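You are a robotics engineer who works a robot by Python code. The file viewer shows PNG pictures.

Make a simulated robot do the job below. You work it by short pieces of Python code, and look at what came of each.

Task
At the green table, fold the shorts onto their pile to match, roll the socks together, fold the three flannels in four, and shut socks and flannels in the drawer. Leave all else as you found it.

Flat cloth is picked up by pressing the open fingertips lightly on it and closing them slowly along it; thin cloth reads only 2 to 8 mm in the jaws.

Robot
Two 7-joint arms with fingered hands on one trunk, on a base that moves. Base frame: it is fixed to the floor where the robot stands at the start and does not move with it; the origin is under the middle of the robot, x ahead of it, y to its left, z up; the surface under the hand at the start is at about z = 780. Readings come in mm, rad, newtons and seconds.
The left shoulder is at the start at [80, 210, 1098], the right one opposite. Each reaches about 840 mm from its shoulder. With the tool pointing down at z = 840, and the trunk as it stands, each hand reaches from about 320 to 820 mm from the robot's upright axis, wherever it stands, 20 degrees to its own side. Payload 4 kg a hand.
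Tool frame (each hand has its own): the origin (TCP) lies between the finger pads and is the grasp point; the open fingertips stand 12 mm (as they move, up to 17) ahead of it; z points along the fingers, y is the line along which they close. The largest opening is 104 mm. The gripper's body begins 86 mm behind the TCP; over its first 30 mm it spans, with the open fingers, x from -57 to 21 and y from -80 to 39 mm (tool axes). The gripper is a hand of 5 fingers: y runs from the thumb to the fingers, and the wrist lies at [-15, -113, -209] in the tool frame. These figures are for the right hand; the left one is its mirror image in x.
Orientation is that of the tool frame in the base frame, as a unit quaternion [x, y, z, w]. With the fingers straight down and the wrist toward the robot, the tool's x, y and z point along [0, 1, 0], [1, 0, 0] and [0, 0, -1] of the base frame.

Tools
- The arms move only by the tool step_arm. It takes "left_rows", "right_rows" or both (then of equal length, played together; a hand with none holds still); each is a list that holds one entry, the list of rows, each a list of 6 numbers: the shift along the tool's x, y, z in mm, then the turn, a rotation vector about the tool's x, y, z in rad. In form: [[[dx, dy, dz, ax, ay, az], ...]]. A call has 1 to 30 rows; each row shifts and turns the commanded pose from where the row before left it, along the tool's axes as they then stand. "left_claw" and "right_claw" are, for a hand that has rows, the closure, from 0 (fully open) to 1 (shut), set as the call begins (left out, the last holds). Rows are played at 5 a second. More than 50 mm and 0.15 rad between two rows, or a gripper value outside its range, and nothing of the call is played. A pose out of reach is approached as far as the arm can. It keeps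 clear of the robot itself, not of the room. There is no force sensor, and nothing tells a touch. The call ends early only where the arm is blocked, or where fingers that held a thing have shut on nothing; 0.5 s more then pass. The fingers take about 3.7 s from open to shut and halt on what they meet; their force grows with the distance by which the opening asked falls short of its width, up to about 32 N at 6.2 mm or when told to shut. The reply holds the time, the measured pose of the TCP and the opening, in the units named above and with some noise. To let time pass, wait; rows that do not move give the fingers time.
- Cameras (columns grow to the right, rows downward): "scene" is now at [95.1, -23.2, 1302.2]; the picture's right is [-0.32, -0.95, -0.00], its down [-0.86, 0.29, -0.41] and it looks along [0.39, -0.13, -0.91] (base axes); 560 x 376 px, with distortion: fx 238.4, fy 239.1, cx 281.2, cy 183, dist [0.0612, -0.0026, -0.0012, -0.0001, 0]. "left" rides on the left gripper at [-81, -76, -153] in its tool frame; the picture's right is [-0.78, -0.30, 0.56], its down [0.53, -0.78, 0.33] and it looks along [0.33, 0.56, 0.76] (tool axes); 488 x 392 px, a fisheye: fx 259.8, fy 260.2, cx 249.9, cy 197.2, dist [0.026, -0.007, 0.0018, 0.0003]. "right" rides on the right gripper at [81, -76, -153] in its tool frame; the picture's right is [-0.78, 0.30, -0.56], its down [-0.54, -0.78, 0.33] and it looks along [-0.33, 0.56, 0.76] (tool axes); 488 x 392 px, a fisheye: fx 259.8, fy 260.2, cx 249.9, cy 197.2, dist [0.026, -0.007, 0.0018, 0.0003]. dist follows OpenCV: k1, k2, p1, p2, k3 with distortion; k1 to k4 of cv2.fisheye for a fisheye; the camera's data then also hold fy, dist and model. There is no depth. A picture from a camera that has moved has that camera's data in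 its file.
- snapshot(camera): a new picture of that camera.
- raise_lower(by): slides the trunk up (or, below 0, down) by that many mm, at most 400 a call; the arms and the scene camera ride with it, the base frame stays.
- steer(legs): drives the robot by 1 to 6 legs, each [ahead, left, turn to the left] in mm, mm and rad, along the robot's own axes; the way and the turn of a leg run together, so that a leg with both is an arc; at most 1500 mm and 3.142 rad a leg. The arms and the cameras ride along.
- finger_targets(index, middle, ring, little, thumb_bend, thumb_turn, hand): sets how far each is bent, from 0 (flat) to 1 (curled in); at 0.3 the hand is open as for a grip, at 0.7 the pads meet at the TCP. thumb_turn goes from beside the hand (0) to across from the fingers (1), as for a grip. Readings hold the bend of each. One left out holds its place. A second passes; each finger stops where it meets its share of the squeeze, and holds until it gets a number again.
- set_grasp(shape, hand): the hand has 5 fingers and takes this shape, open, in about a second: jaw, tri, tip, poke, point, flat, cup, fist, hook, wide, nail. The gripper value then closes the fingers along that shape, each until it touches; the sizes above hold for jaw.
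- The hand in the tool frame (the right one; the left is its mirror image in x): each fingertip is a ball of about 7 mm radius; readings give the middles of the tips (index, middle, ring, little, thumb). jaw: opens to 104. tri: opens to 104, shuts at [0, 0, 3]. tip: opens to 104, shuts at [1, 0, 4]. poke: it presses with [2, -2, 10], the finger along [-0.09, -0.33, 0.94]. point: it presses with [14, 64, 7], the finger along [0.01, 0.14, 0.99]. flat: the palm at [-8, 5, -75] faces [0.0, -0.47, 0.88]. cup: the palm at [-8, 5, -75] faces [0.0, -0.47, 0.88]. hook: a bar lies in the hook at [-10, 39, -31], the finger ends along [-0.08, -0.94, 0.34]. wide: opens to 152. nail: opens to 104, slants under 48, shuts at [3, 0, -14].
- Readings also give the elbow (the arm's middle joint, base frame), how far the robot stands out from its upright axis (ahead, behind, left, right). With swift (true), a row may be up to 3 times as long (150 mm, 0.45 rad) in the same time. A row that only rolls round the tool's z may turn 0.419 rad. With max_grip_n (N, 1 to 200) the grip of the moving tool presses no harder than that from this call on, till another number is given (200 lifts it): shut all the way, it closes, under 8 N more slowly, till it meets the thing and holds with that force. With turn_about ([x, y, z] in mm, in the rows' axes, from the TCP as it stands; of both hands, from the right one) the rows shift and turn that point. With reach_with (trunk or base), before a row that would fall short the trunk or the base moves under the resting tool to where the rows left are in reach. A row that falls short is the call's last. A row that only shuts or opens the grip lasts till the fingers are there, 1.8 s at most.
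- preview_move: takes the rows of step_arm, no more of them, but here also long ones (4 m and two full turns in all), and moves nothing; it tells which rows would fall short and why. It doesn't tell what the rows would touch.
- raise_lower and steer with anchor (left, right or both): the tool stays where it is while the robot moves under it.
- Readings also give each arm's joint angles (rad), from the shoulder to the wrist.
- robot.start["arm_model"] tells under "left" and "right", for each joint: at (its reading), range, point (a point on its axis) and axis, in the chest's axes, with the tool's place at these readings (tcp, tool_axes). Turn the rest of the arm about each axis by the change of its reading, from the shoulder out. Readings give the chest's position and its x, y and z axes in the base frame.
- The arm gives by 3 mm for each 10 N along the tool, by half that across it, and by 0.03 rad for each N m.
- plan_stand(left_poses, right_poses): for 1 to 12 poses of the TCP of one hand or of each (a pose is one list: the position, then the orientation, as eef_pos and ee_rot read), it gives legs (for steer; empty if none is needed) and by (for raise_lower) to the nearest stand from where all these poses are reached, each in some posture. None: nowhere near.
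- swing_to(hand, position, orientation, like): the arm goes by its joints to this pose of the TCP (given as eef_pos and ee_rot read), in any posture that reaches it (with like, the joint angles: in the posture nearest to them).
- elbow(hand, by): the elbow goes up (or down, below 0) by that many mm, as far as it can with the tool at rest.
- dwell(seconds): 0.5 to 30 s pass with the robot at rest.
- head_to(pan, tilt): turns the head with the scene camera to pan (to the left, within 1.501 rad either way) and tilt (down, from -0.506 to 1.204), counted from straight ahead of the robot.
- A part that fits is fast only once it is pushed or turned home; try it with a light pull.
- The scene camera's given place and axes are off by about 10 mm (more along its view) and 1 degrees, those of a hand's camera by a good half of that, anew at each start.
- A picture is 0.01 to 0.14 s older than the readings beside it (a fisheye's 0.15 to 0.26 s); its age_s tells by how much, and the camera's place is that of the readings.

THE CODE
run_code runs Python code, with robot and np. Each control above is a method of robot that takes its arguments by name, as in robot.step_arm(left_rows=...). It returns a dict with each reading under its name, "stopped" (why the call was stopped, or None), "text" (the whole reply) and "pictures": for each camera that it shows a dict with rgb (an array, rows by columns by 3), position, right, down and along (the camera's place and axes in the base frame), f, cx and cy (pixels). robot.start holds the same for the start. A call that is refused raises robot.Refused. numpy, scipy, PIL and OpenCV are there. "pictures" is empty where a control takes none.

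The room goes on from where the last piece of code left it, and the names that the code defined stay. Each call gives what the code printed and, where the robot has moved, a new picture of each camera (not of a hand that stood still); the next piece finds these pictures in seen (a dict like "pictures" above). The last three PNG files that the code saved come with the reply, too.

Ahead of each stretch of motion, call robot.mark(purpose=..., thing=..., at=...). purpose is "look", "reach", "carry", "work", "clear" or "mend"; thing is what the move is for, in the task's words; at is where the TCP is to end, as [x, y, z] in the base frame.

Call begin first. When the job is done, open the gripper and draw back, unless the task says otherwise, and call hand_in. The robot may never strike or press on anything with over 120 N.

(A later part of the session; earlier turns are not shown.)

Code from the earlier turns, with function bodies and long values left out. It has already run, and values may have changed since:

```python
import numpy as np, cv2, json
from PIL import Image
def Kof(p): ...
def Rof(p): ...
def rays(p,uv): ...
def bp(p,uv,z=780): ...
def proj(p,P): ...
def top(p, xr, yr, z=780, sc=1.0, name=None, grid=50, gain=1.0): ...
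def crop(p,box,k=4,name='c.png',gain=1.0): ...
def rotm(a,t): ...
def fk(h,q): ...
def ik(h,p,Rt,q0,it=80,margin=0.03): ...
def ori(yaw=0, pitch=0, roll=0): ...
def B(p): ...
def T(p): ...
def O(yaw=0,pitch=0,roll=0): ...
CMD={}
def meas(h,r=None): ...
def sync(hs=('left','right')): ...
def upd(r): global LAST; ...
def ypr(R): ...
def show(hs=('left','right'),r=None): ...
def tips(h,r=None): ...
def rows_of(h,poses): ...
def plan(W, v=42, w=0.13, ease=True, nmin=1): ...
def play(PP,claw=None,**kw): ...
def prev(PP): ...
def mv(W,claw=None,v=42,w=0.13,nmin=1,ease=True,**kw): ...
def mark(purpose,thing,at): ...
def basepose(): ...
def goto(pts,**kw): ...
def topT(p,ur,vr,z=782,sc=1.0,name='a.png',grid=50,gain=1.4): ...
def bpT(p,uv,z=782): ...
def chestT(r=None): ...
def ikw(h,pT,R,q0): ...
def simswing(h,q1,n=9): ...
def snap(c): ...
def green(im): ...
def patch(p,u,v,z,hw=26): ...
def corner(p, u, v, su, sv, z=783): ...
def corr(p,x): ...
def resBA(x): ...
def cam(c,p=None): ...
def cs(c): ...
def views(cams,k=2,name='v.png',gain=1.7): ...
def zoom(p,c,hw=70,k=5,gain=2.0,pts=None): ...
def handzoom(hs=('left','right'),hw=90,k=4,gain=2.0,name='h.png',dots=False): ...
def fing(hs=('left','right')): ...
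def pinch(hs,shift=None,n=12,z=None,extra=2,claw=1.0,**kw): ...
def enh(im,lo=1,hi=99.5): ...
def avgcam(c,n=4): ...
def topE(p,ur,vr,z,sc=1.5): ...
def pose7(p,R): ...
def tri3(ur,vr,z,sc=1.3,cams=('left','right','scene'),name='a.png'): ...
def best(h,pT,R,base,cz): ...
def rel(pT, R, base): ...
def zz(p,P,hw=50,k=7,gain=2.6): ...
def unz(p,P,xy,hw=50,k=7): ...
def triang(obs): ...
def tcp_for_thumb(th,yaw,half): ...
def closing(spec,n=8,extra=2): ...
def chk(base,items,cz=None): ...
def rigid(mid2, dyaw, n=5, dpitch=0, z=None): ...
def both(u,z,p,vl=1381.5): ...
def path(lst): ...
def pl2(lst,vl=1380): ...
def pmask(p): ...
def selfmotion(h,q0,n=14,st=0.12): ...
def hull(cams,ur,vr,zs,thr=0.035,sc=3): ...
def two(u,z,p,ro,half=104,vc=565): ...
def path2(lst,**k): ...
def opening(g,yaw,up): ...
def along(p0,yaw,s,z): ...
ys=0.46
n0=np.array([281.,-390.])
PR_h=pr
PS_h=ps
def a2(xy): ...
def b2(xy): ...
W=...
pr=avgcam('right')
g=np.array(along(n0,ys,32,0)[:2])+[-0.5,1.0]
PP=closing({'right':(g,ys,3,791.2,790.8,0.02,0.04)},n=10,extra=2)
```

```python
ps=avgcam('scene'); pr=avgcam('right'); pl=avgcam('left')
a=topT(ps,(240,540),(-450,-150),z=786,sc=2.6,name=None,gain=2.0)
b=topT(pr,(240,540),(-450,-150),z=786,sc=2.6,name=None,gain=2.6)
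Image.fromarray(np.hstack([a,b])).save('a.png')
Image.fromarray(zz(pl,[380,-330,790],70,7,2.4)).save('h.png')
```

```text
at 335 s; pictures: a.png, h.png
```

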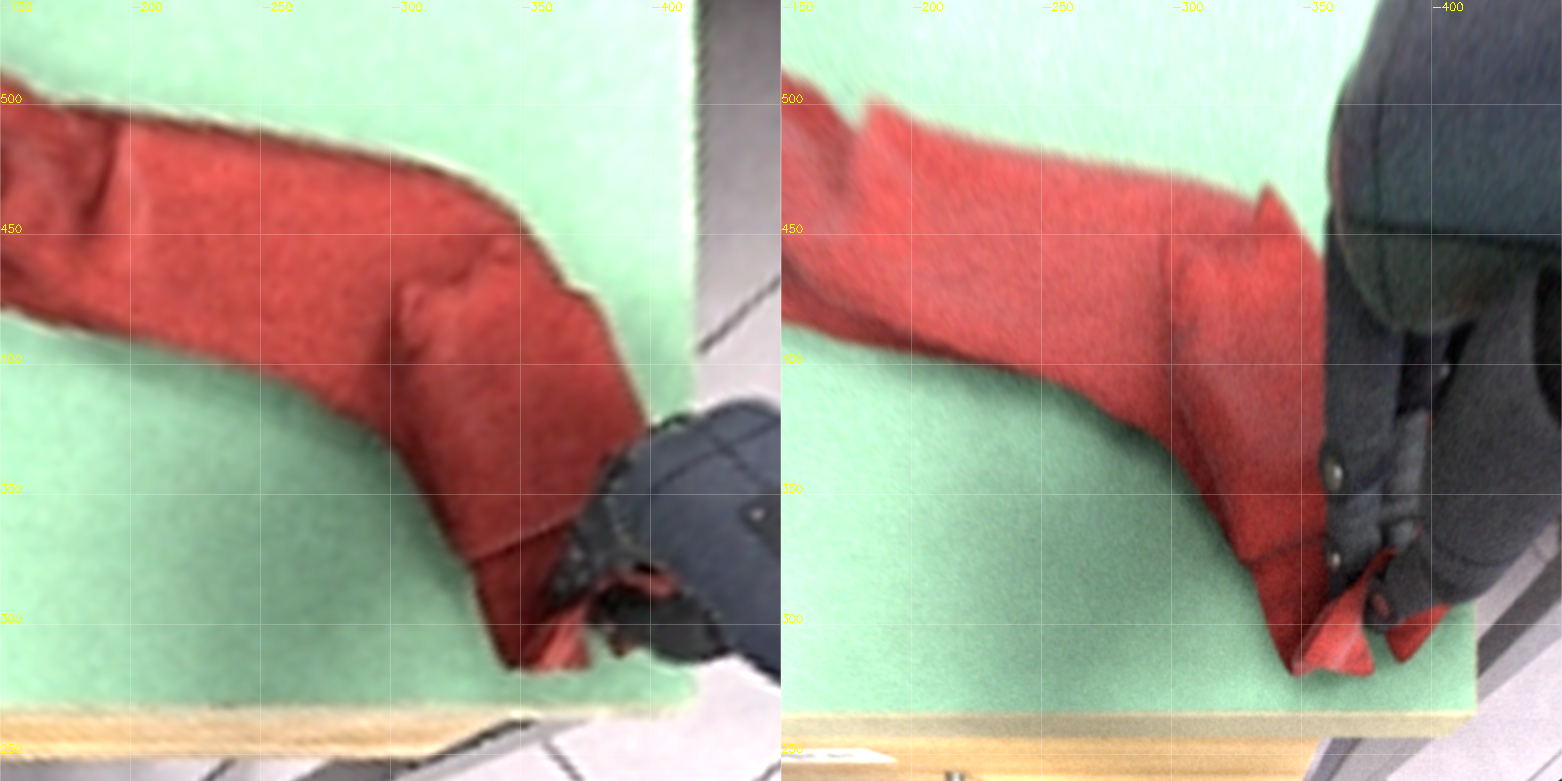

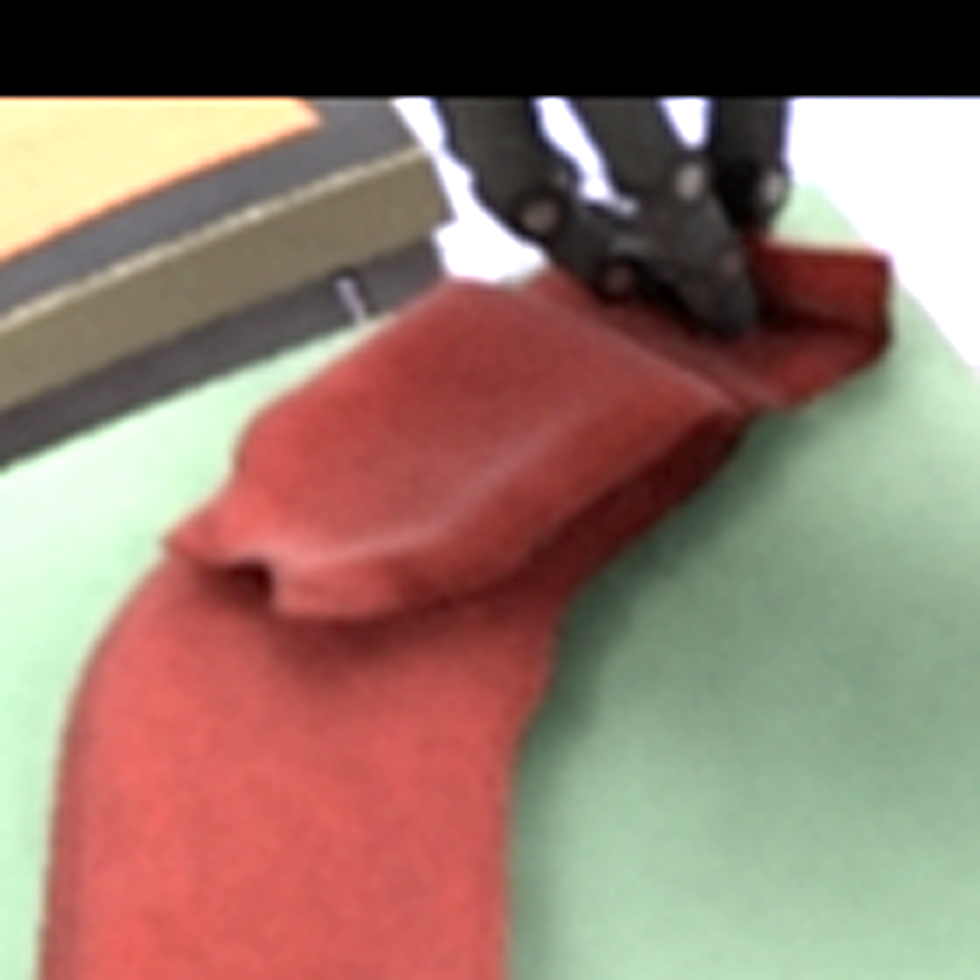

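```python
f0=np.array([336.,-363.])
W={'right':[(along(f0,ys,-24,808),O(ys,-0.08)),(along(f0,ys,2,826),O(ys,-0.32)),(along(f0,ys,32,823),O(ys,-0.55)),(along(f0,ys,46,810),O(ys,-0.62))]}
PP=plan(W,v=15,w=0.08)
if prev(PP):
    mark('work','socks',along(f0,ys,46,810))
    r=play(PP); show(['right']); fing(['right'])
    pr=cam('right'); pl=cam('left')
    Image.fromarray(np.hstack([zz(pl,[380,-330,790],75,6,2.4),zz(pr,[380,-340,795],90,5,2.6)])).save('h.png')
```

```text
every row is in reach
right tcp [ 377.2 -343.6  810.4] ypr [ 0.454 -0.619 -0.003] d_cmd [-0.1 -1.   0.4] w 0.0 elbow [ 126. -360.  944.] q [ 0.22  0.44 -0.64  1.51  0.28 -1.83 -0.41]
t 338.1 chest [  57.3  -58.7 1221.8] hd -0.423 out [500.0, 270.0, 310.0, 310.0]
right bend [0.68, 0.71, 0.72, 0.72, 0.7, 1.0] tips(tool) [[7.1, 3.8, 5.2], [-14.2, 3.2, 3.8], [-0.4, -7.1, 3.1]] tipz [803.9 805.5 809.3 812. ]
at 338 s; pictures: scene, right, h.png
```

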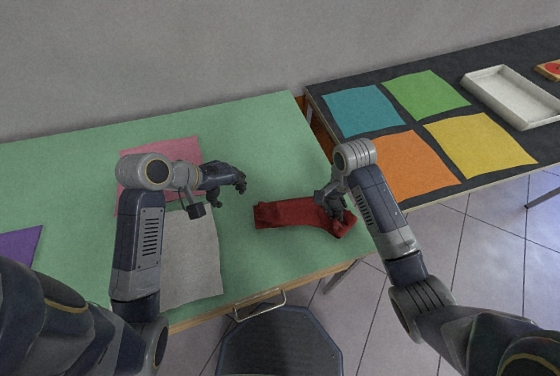

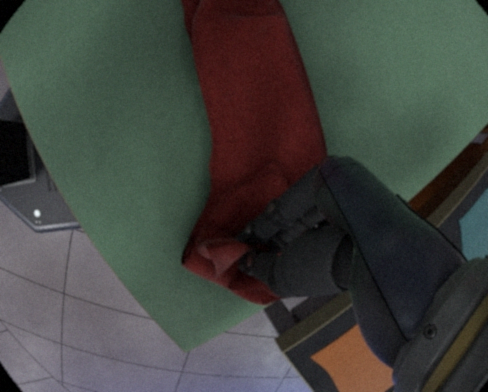

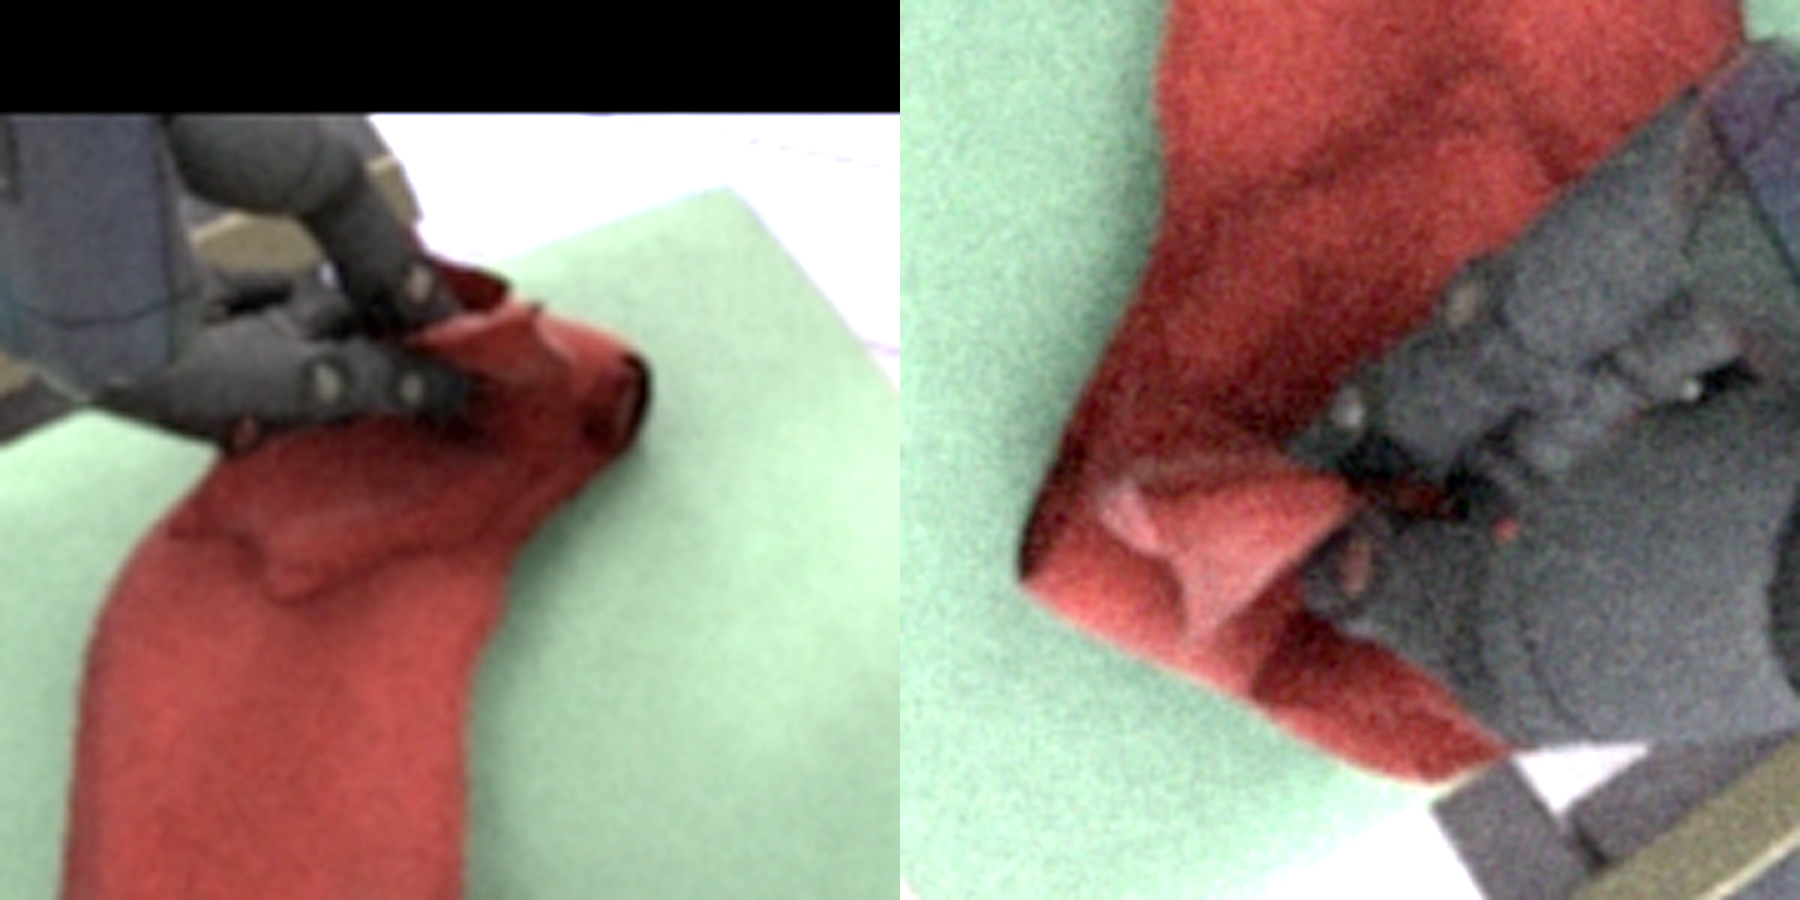

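```python
W={'right':[(along(f0,ys,52,813),O(ys,-0.55)),(along(f0,ys,70,812),O(ys,-0.3)),(along(f0,ys,88,810),O(ys,-0.08))]}
mark('work','socks',along(f0,ys,88,810))
r=mv(W,{'right':0.76},v=8,w=0.08); show(['right']); fing(['right'])
pr=cam('right'); pl=cam('left')
Image.fromarray(np.hstack([zz(pl,[400,-330,790],75,6,2.4),zz(pr,[390,-340,795],90,5,2.6)])).save('h.png')
```

```text
right tcp [ 414.5 -324.7  810.2] ypr [ 0.46  -0.085 -0.007] d_cmd [-0.3 -0.7  0.2] w 27.8 elbow [  60. -315.  923.] q [ 0.37  0.18 -0.54  1.71  0.44 -1.42 -0.67]
t 340.8 chest [  57.   -58.6 1221.8] hd -0.423 out [510.0, 270.0, 310.0, 290.0]
right bend [0.6, 0.6, 0.6, 0.61, 0.59, 1.0] tips(tool) [[5.3, 19.7, 4.1], [-11.8, 19.8, 3.7], [-0.1, -20.3, 3.0]] tipz [804.4 804.9 808.1 808.9]
at 341 s; pictures: scene, right, h.png
```

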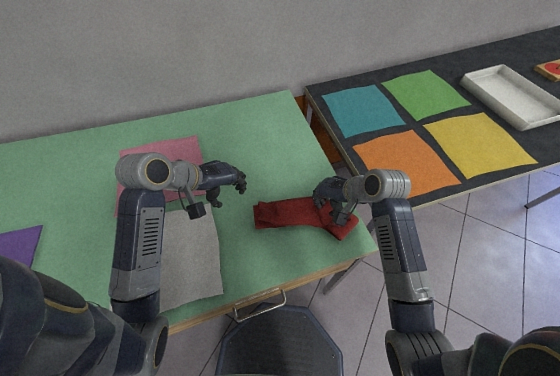

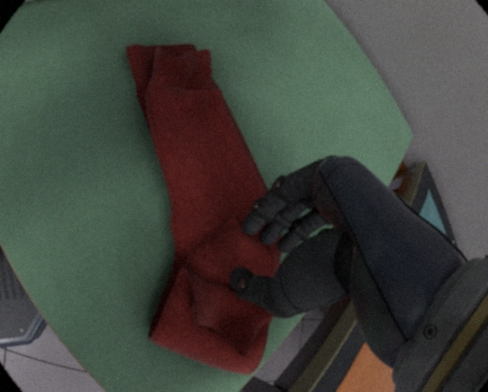

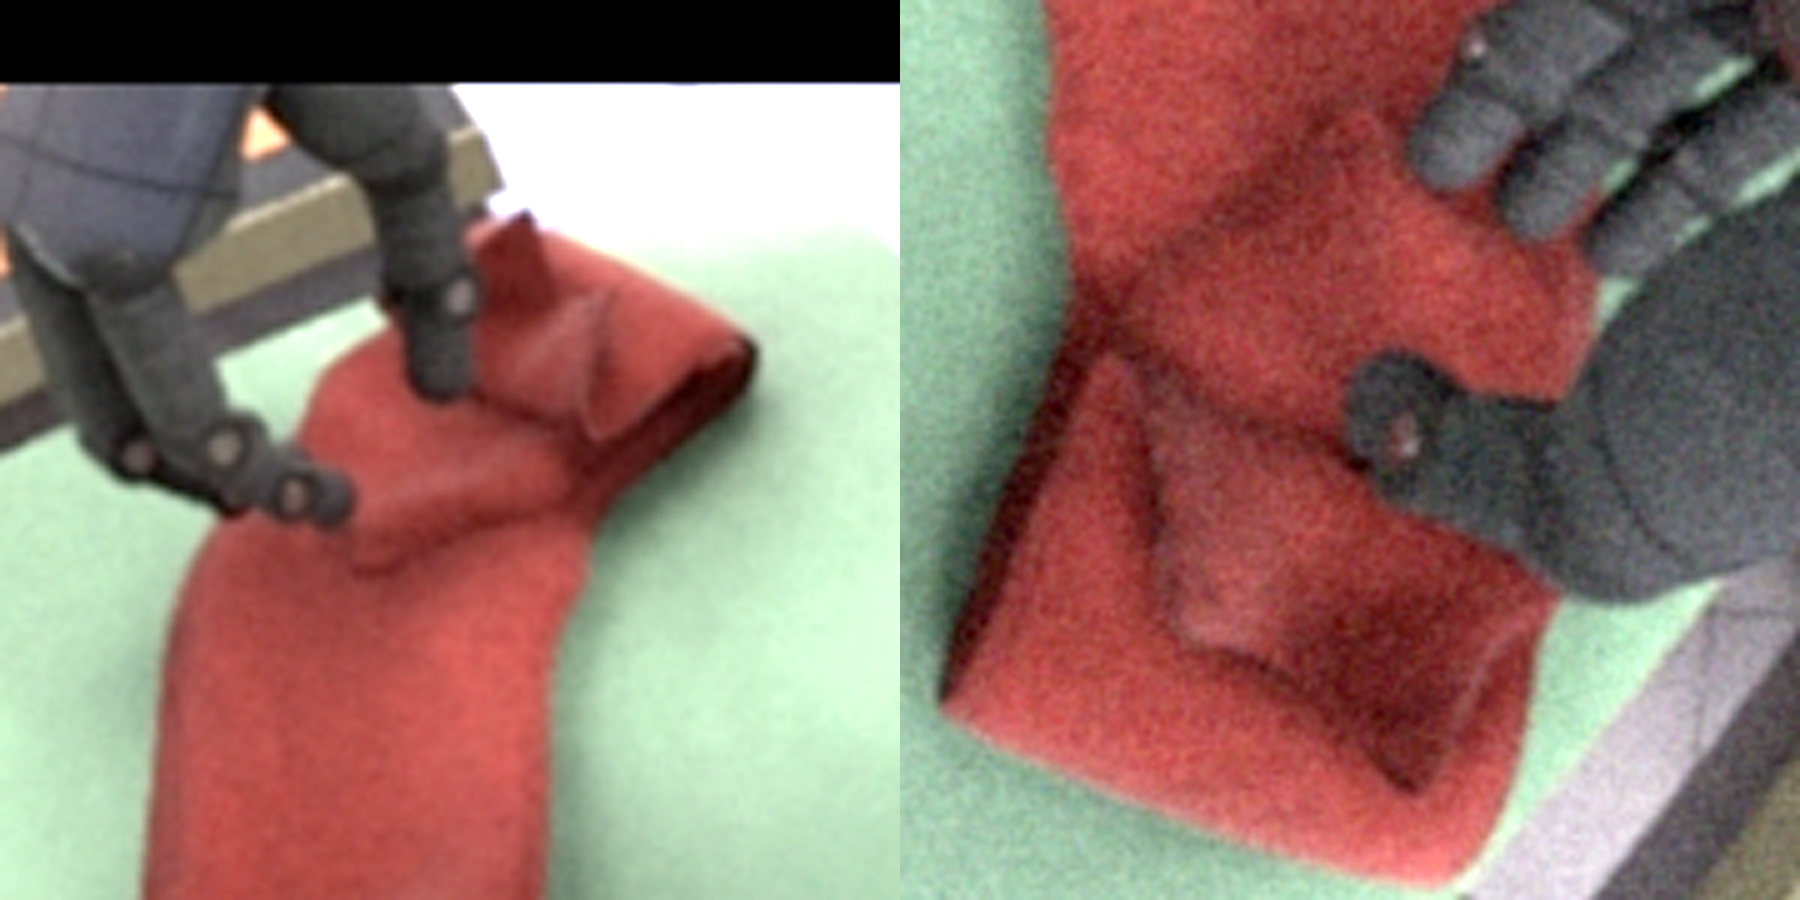

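```python
def sockview(ur=(280,540),vr=(-440,-100),z=790,P=None):
    global ps,pr,pl
    ps=avgcam('scene'); pr=avgcam('right'); pl=avgcam('left')
    a=topT(ps,ur,vr,z=z,sc=2.6,name=None,gain=2.0)
    b=topT(pr,ur,vr,z=z,sc=2.6,name=None,gain=2.6)
    Image.fromarray(np.hstack([a,b])).save('a.png')
    if P is not None: Image.fromarray(np.hstack([zz(pl,P,75,6,2.4),zz(pr,P,90,5,2.6)])).save('h.png')
sockview()
print(np.round(tips('right')))
```

```text
[[ 429. -311.  804.]
 [ 437. -327.  805.]
 [ 444. -341.  808.]
 [ 454. -353.  822.]
 [ 396. -334.  809.]]
at 341 s; pictures: a.png
```

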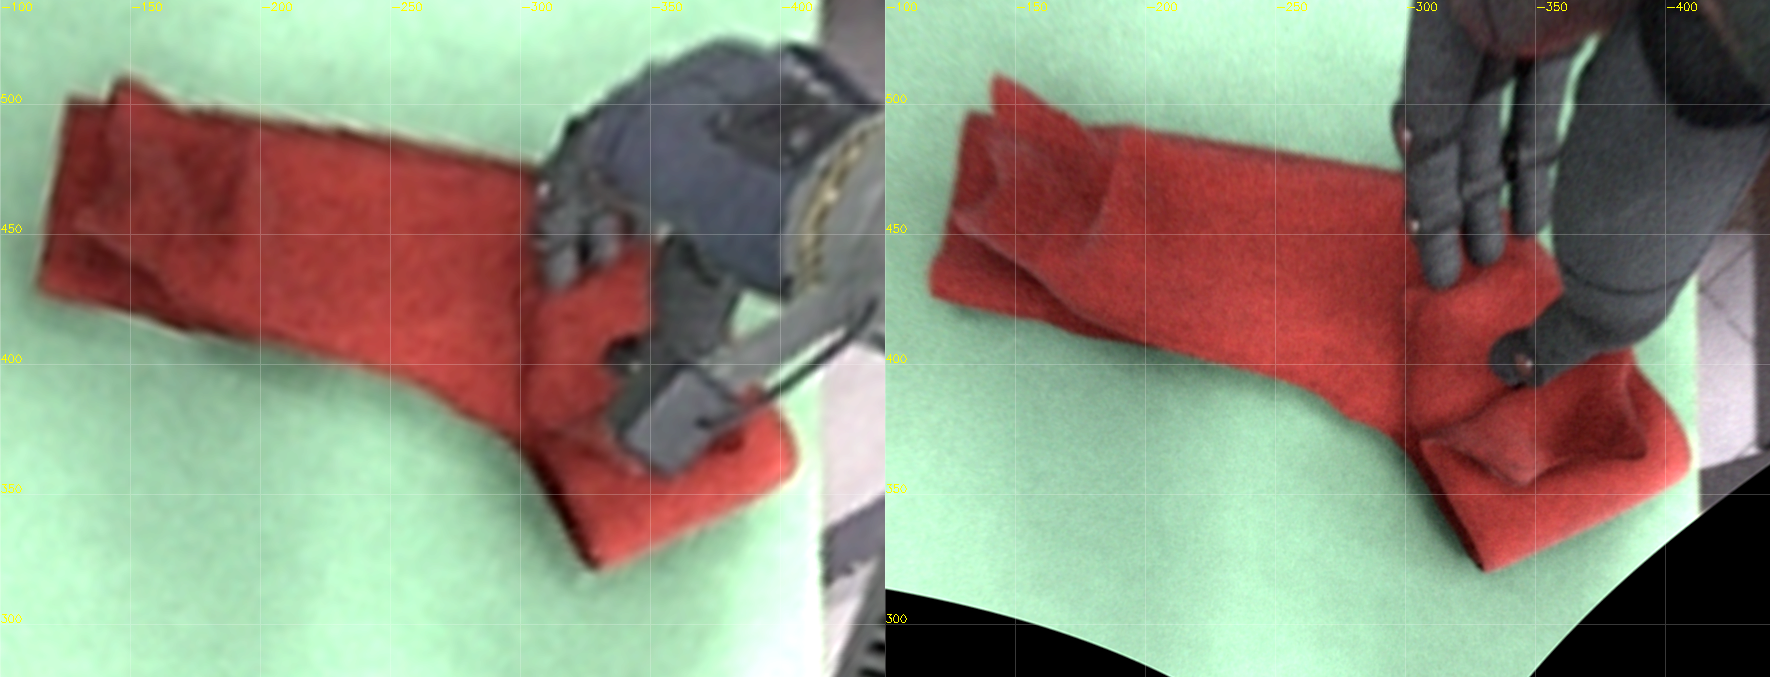

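```python
y2=0.6; g=np.array([358.5,-349.5])
W={'right':[([408,-326,826],O(0.5,-0.08)),([375,-342,831],O(y2,0.0)),([*(g-[1.5,1]),818],O(y2,0.08)),([*g,794.6],O(y2,0.10))]}
PP=plan(W,v=17,w=0.08)
if prev(PP):
    mark('reach','socks',[*g,795])
    r=play(PP,{'right':0.42}); show(['right']); fing(['right'])
    sockview(P=[380,-340,795])
```

```text
every row is in reach
right tcp [ 358.8 -350.1  794.6] ypr [ 0.597  0.096 -0.006] d_cmd [ 0.3 -0.6  0. ] w 58.5 elbow [  20. -261.  923.] q [ 0.58 -0.04 -0.37  1.77  0.68 -1.47 -1.21]
t 342.8 chest [  56.7  -58.6 1221.8] hd -0.423 out [480.0, 270.0, 310.0, 320.0]
right bend [0.47, 0.47, 0.47, 0.47, 0.48, 0.99] tips(tool) [[6.9, 37.0, 3.5], [-10.2, 36.6, 4.4], [0.7, -37.5, 2.7]] tipz [794.6 793.8 797.5 788.3]
at 343 s; pictures: scene, right, a.png, h.png
```

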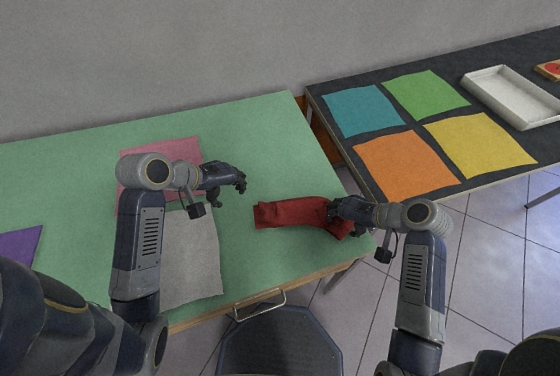

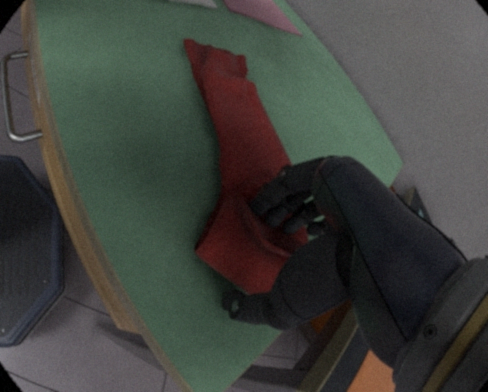

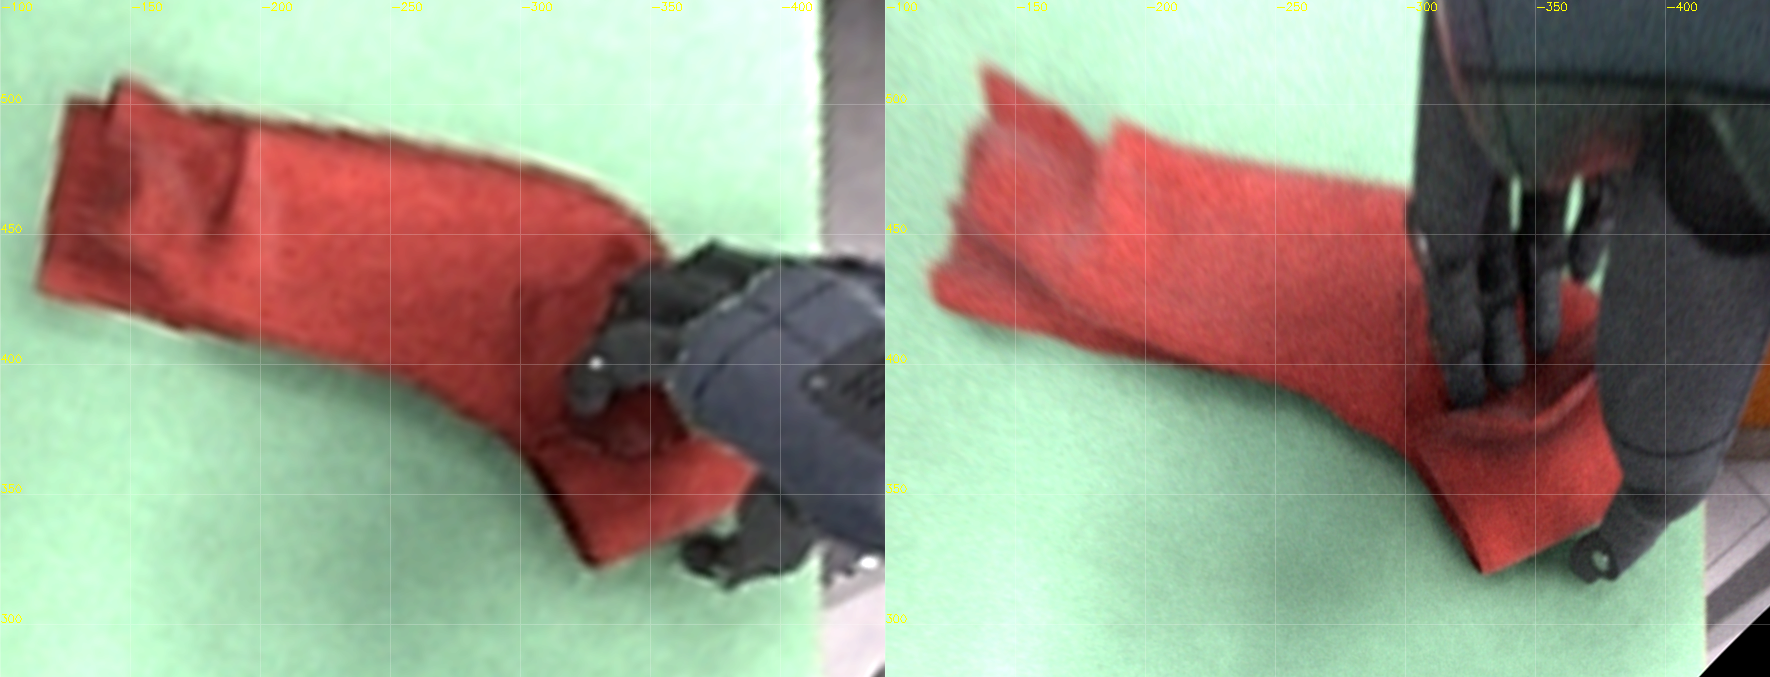

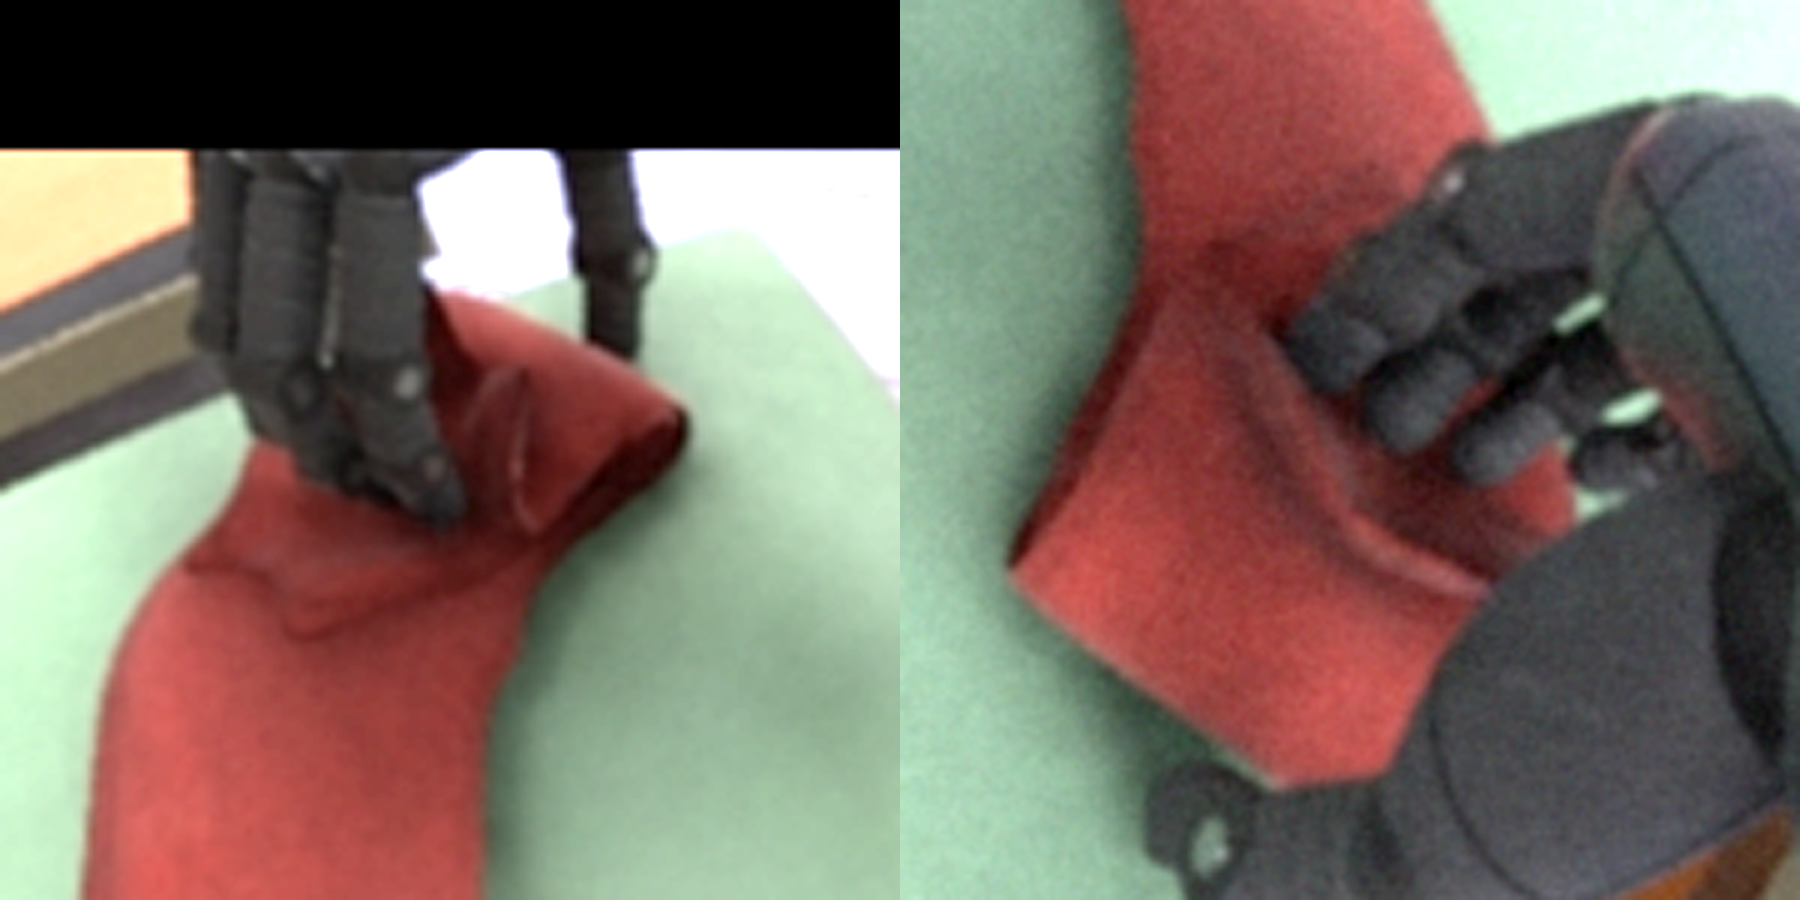

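```python
def scoop(h,g,yaw,half0,half1,pitch0,pitch1,zth=788.3,n=9,extra=2,fshift=0):
    # fingers stay put (or move by fshift), thumb slides forward at height zth
    d=np.array([np.cos(yaw),np.sin(yaw)]); PP=[]
    for i in range(n+extra):
        s=min(1,(i+1)/n); hf=half0+(half1-half0)*s; pt=pitch0+(pitch1-pitch0)*s**1.6
        x=half0*np.cos(pitch0)+4*np.sin(pitch0)+fshift*s-hf*np.cos(pt)-4*np.sin(pt)
        PP.append((B([*(g+d*x),zth+2.8*np.cos(pt)+hf*np.sin(pt)]),O(yaw,pt)))
    return {h:PP}
PP=scoop('right',g,y2,37,12,0.10,0.42)
if prev(PP):
    mark('work','socks',T(PP['right'][-1][0]))
    r=play(PP,{'right':0.92}); show(['right']); fing(['right'])
    sockview(P=[380,-340,795])
```

```text
every row is in reach
right tcp [ 378.9 -336.3  797.2] ypr [ 0.6    0.418 -0.006] d_cmd [ 0.  -0.7  1.5] w 3.4 elbow [  15. -245.  925.] q [ 0.64 -0.09 -0.3   1.65  1.03 -1.39 -1.48]
t 345.8 chest [  56.6  -58.3 1221.8] hd -0.423 out [480.0, 270.0, 310.0, 350.0]
right bend [0.66, 0.68, 0.71, 0.71, 0.66, 1.0] tips(tool) [[5.5, 10.4, 5.3], [-11.2, 8.0, 4.8], [1.4, -13.3, 2.1]] tipz [796.6 796.1 797.3 789.9]
at 346 s; pictures: scene, right, a.png, h.png
```

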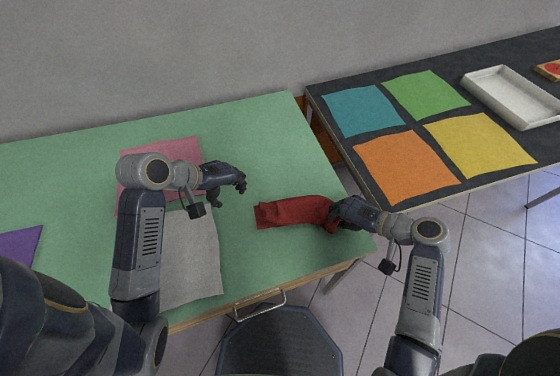

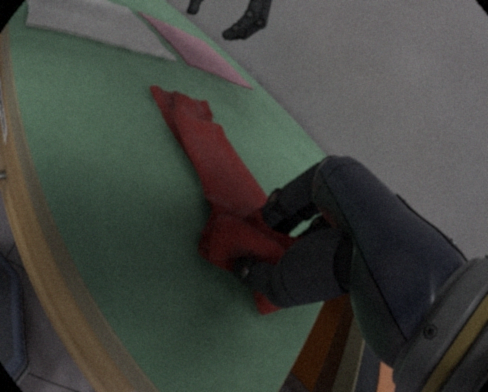

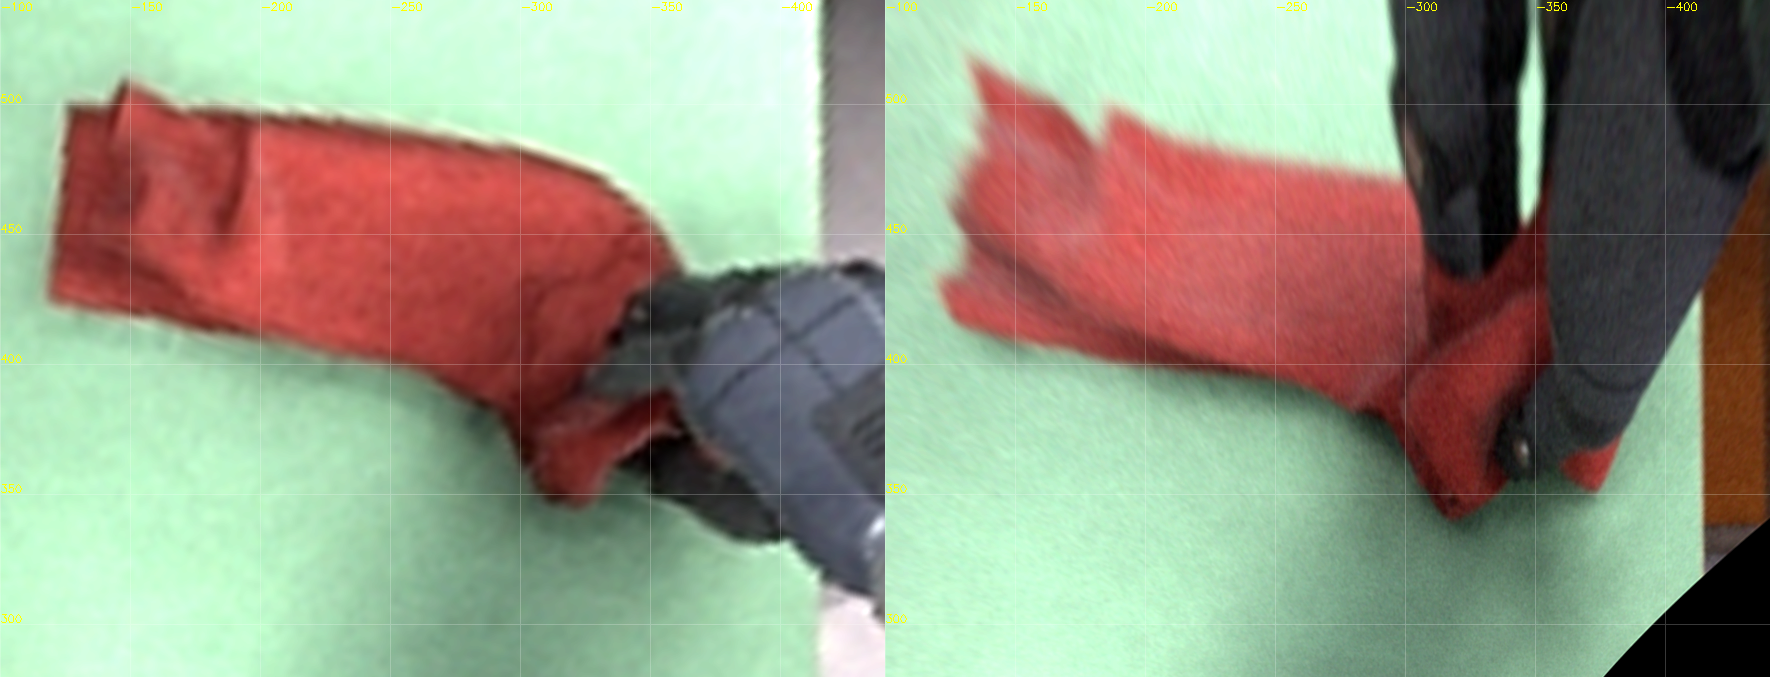

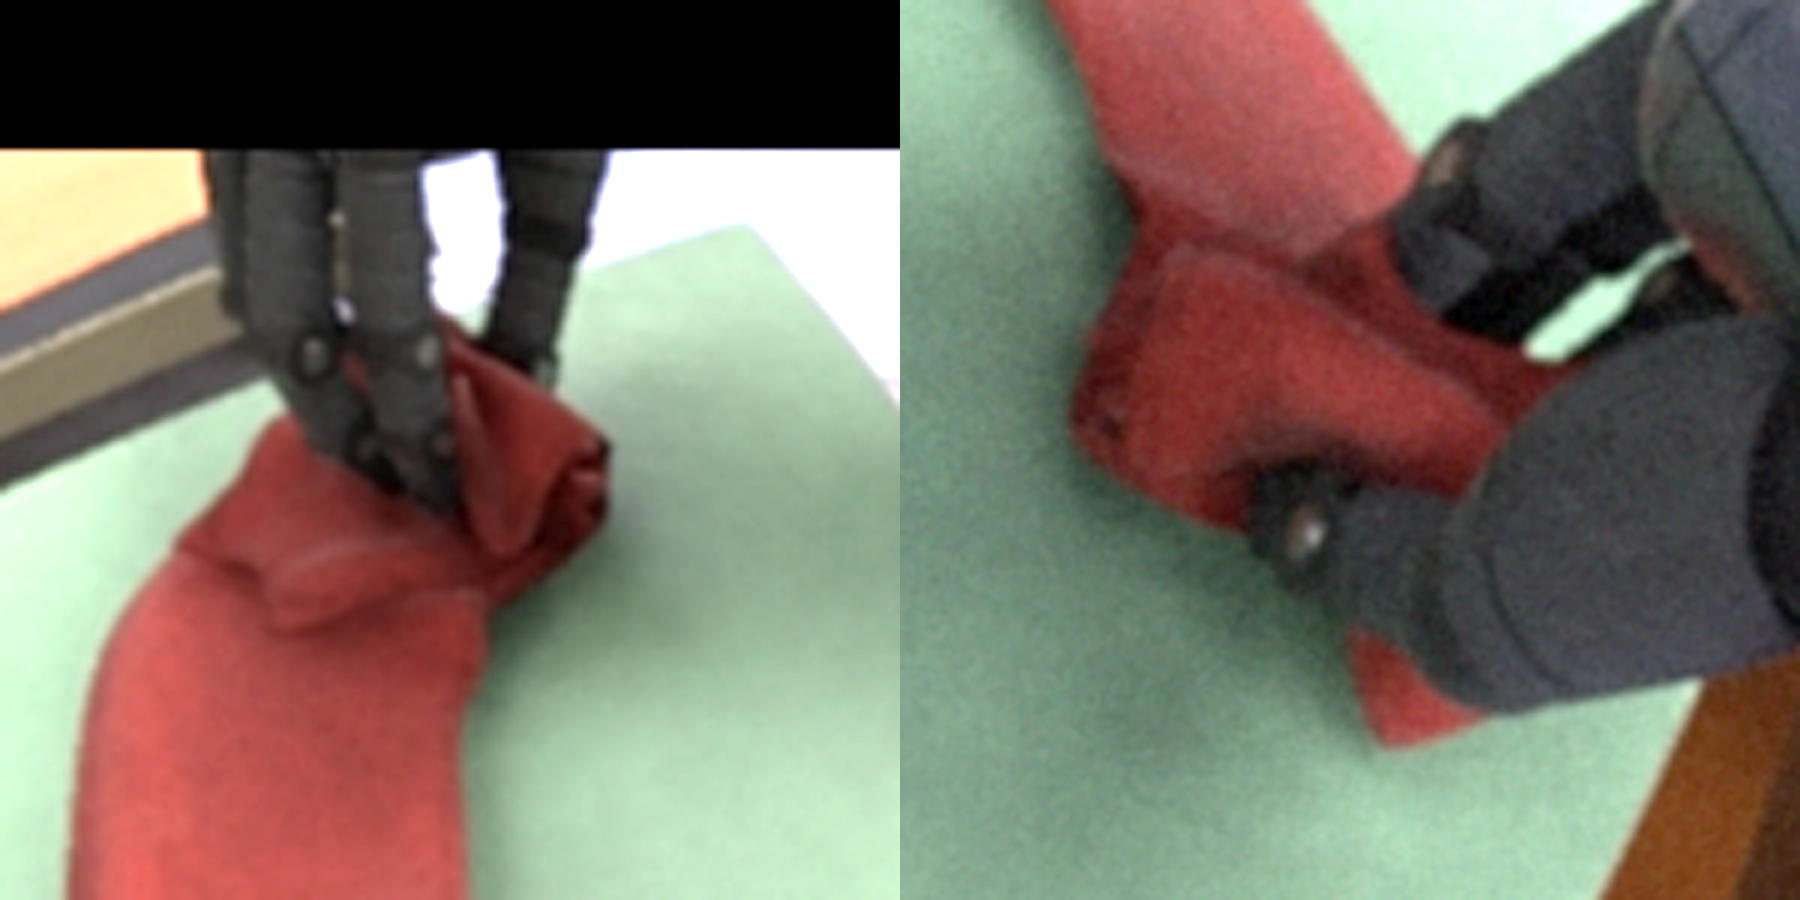

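```python
g=T(CMD['right'][0])[:2]
W={'right':[(along(g,0.62,6,806),O(0.63,0.1)),(along(g,0.66,18,814),O(0.7,-0.35)),(along(g,0.7,32,813),O(0.78,-0.72))]}
PP=plan(W,v=12,w=0.11)
if prev(PP):
    mark('work','socks',T(PP['right'][-1][0]))
    r=play(PP); show(['right']); fing(['right'])
    sockview(P=[400,-320,795])
```

```text
every row is in reach
right tcp [ 402.8 -315.4  812.8] ypr [ 0.769 -0.723 -0.006] d_cmd [-0.5 -0.4 -0.2] w 0.0 elbow [ 170. -366.  963.] q [ 0.06  0.58 -0.74  1.35  0.34 -1.85 -0.54]
t 349.0 chest [  57.4  -58.7 1221.9] hd -0.423 out [510.0, 270.0, 310.0, 300.0]
right bend [0.67, 0.7, 0.72, 0.72, 0.7, 1.0] tips(tool) [[6.4, 6.6, 4.6], [-11.3, 4.4, 5.1], [0.2, -16.5, 5.3]] tipz [805.  806.1 813.1 819.7]
at 349 s; pictures: scene, right, a.png, h.png
```

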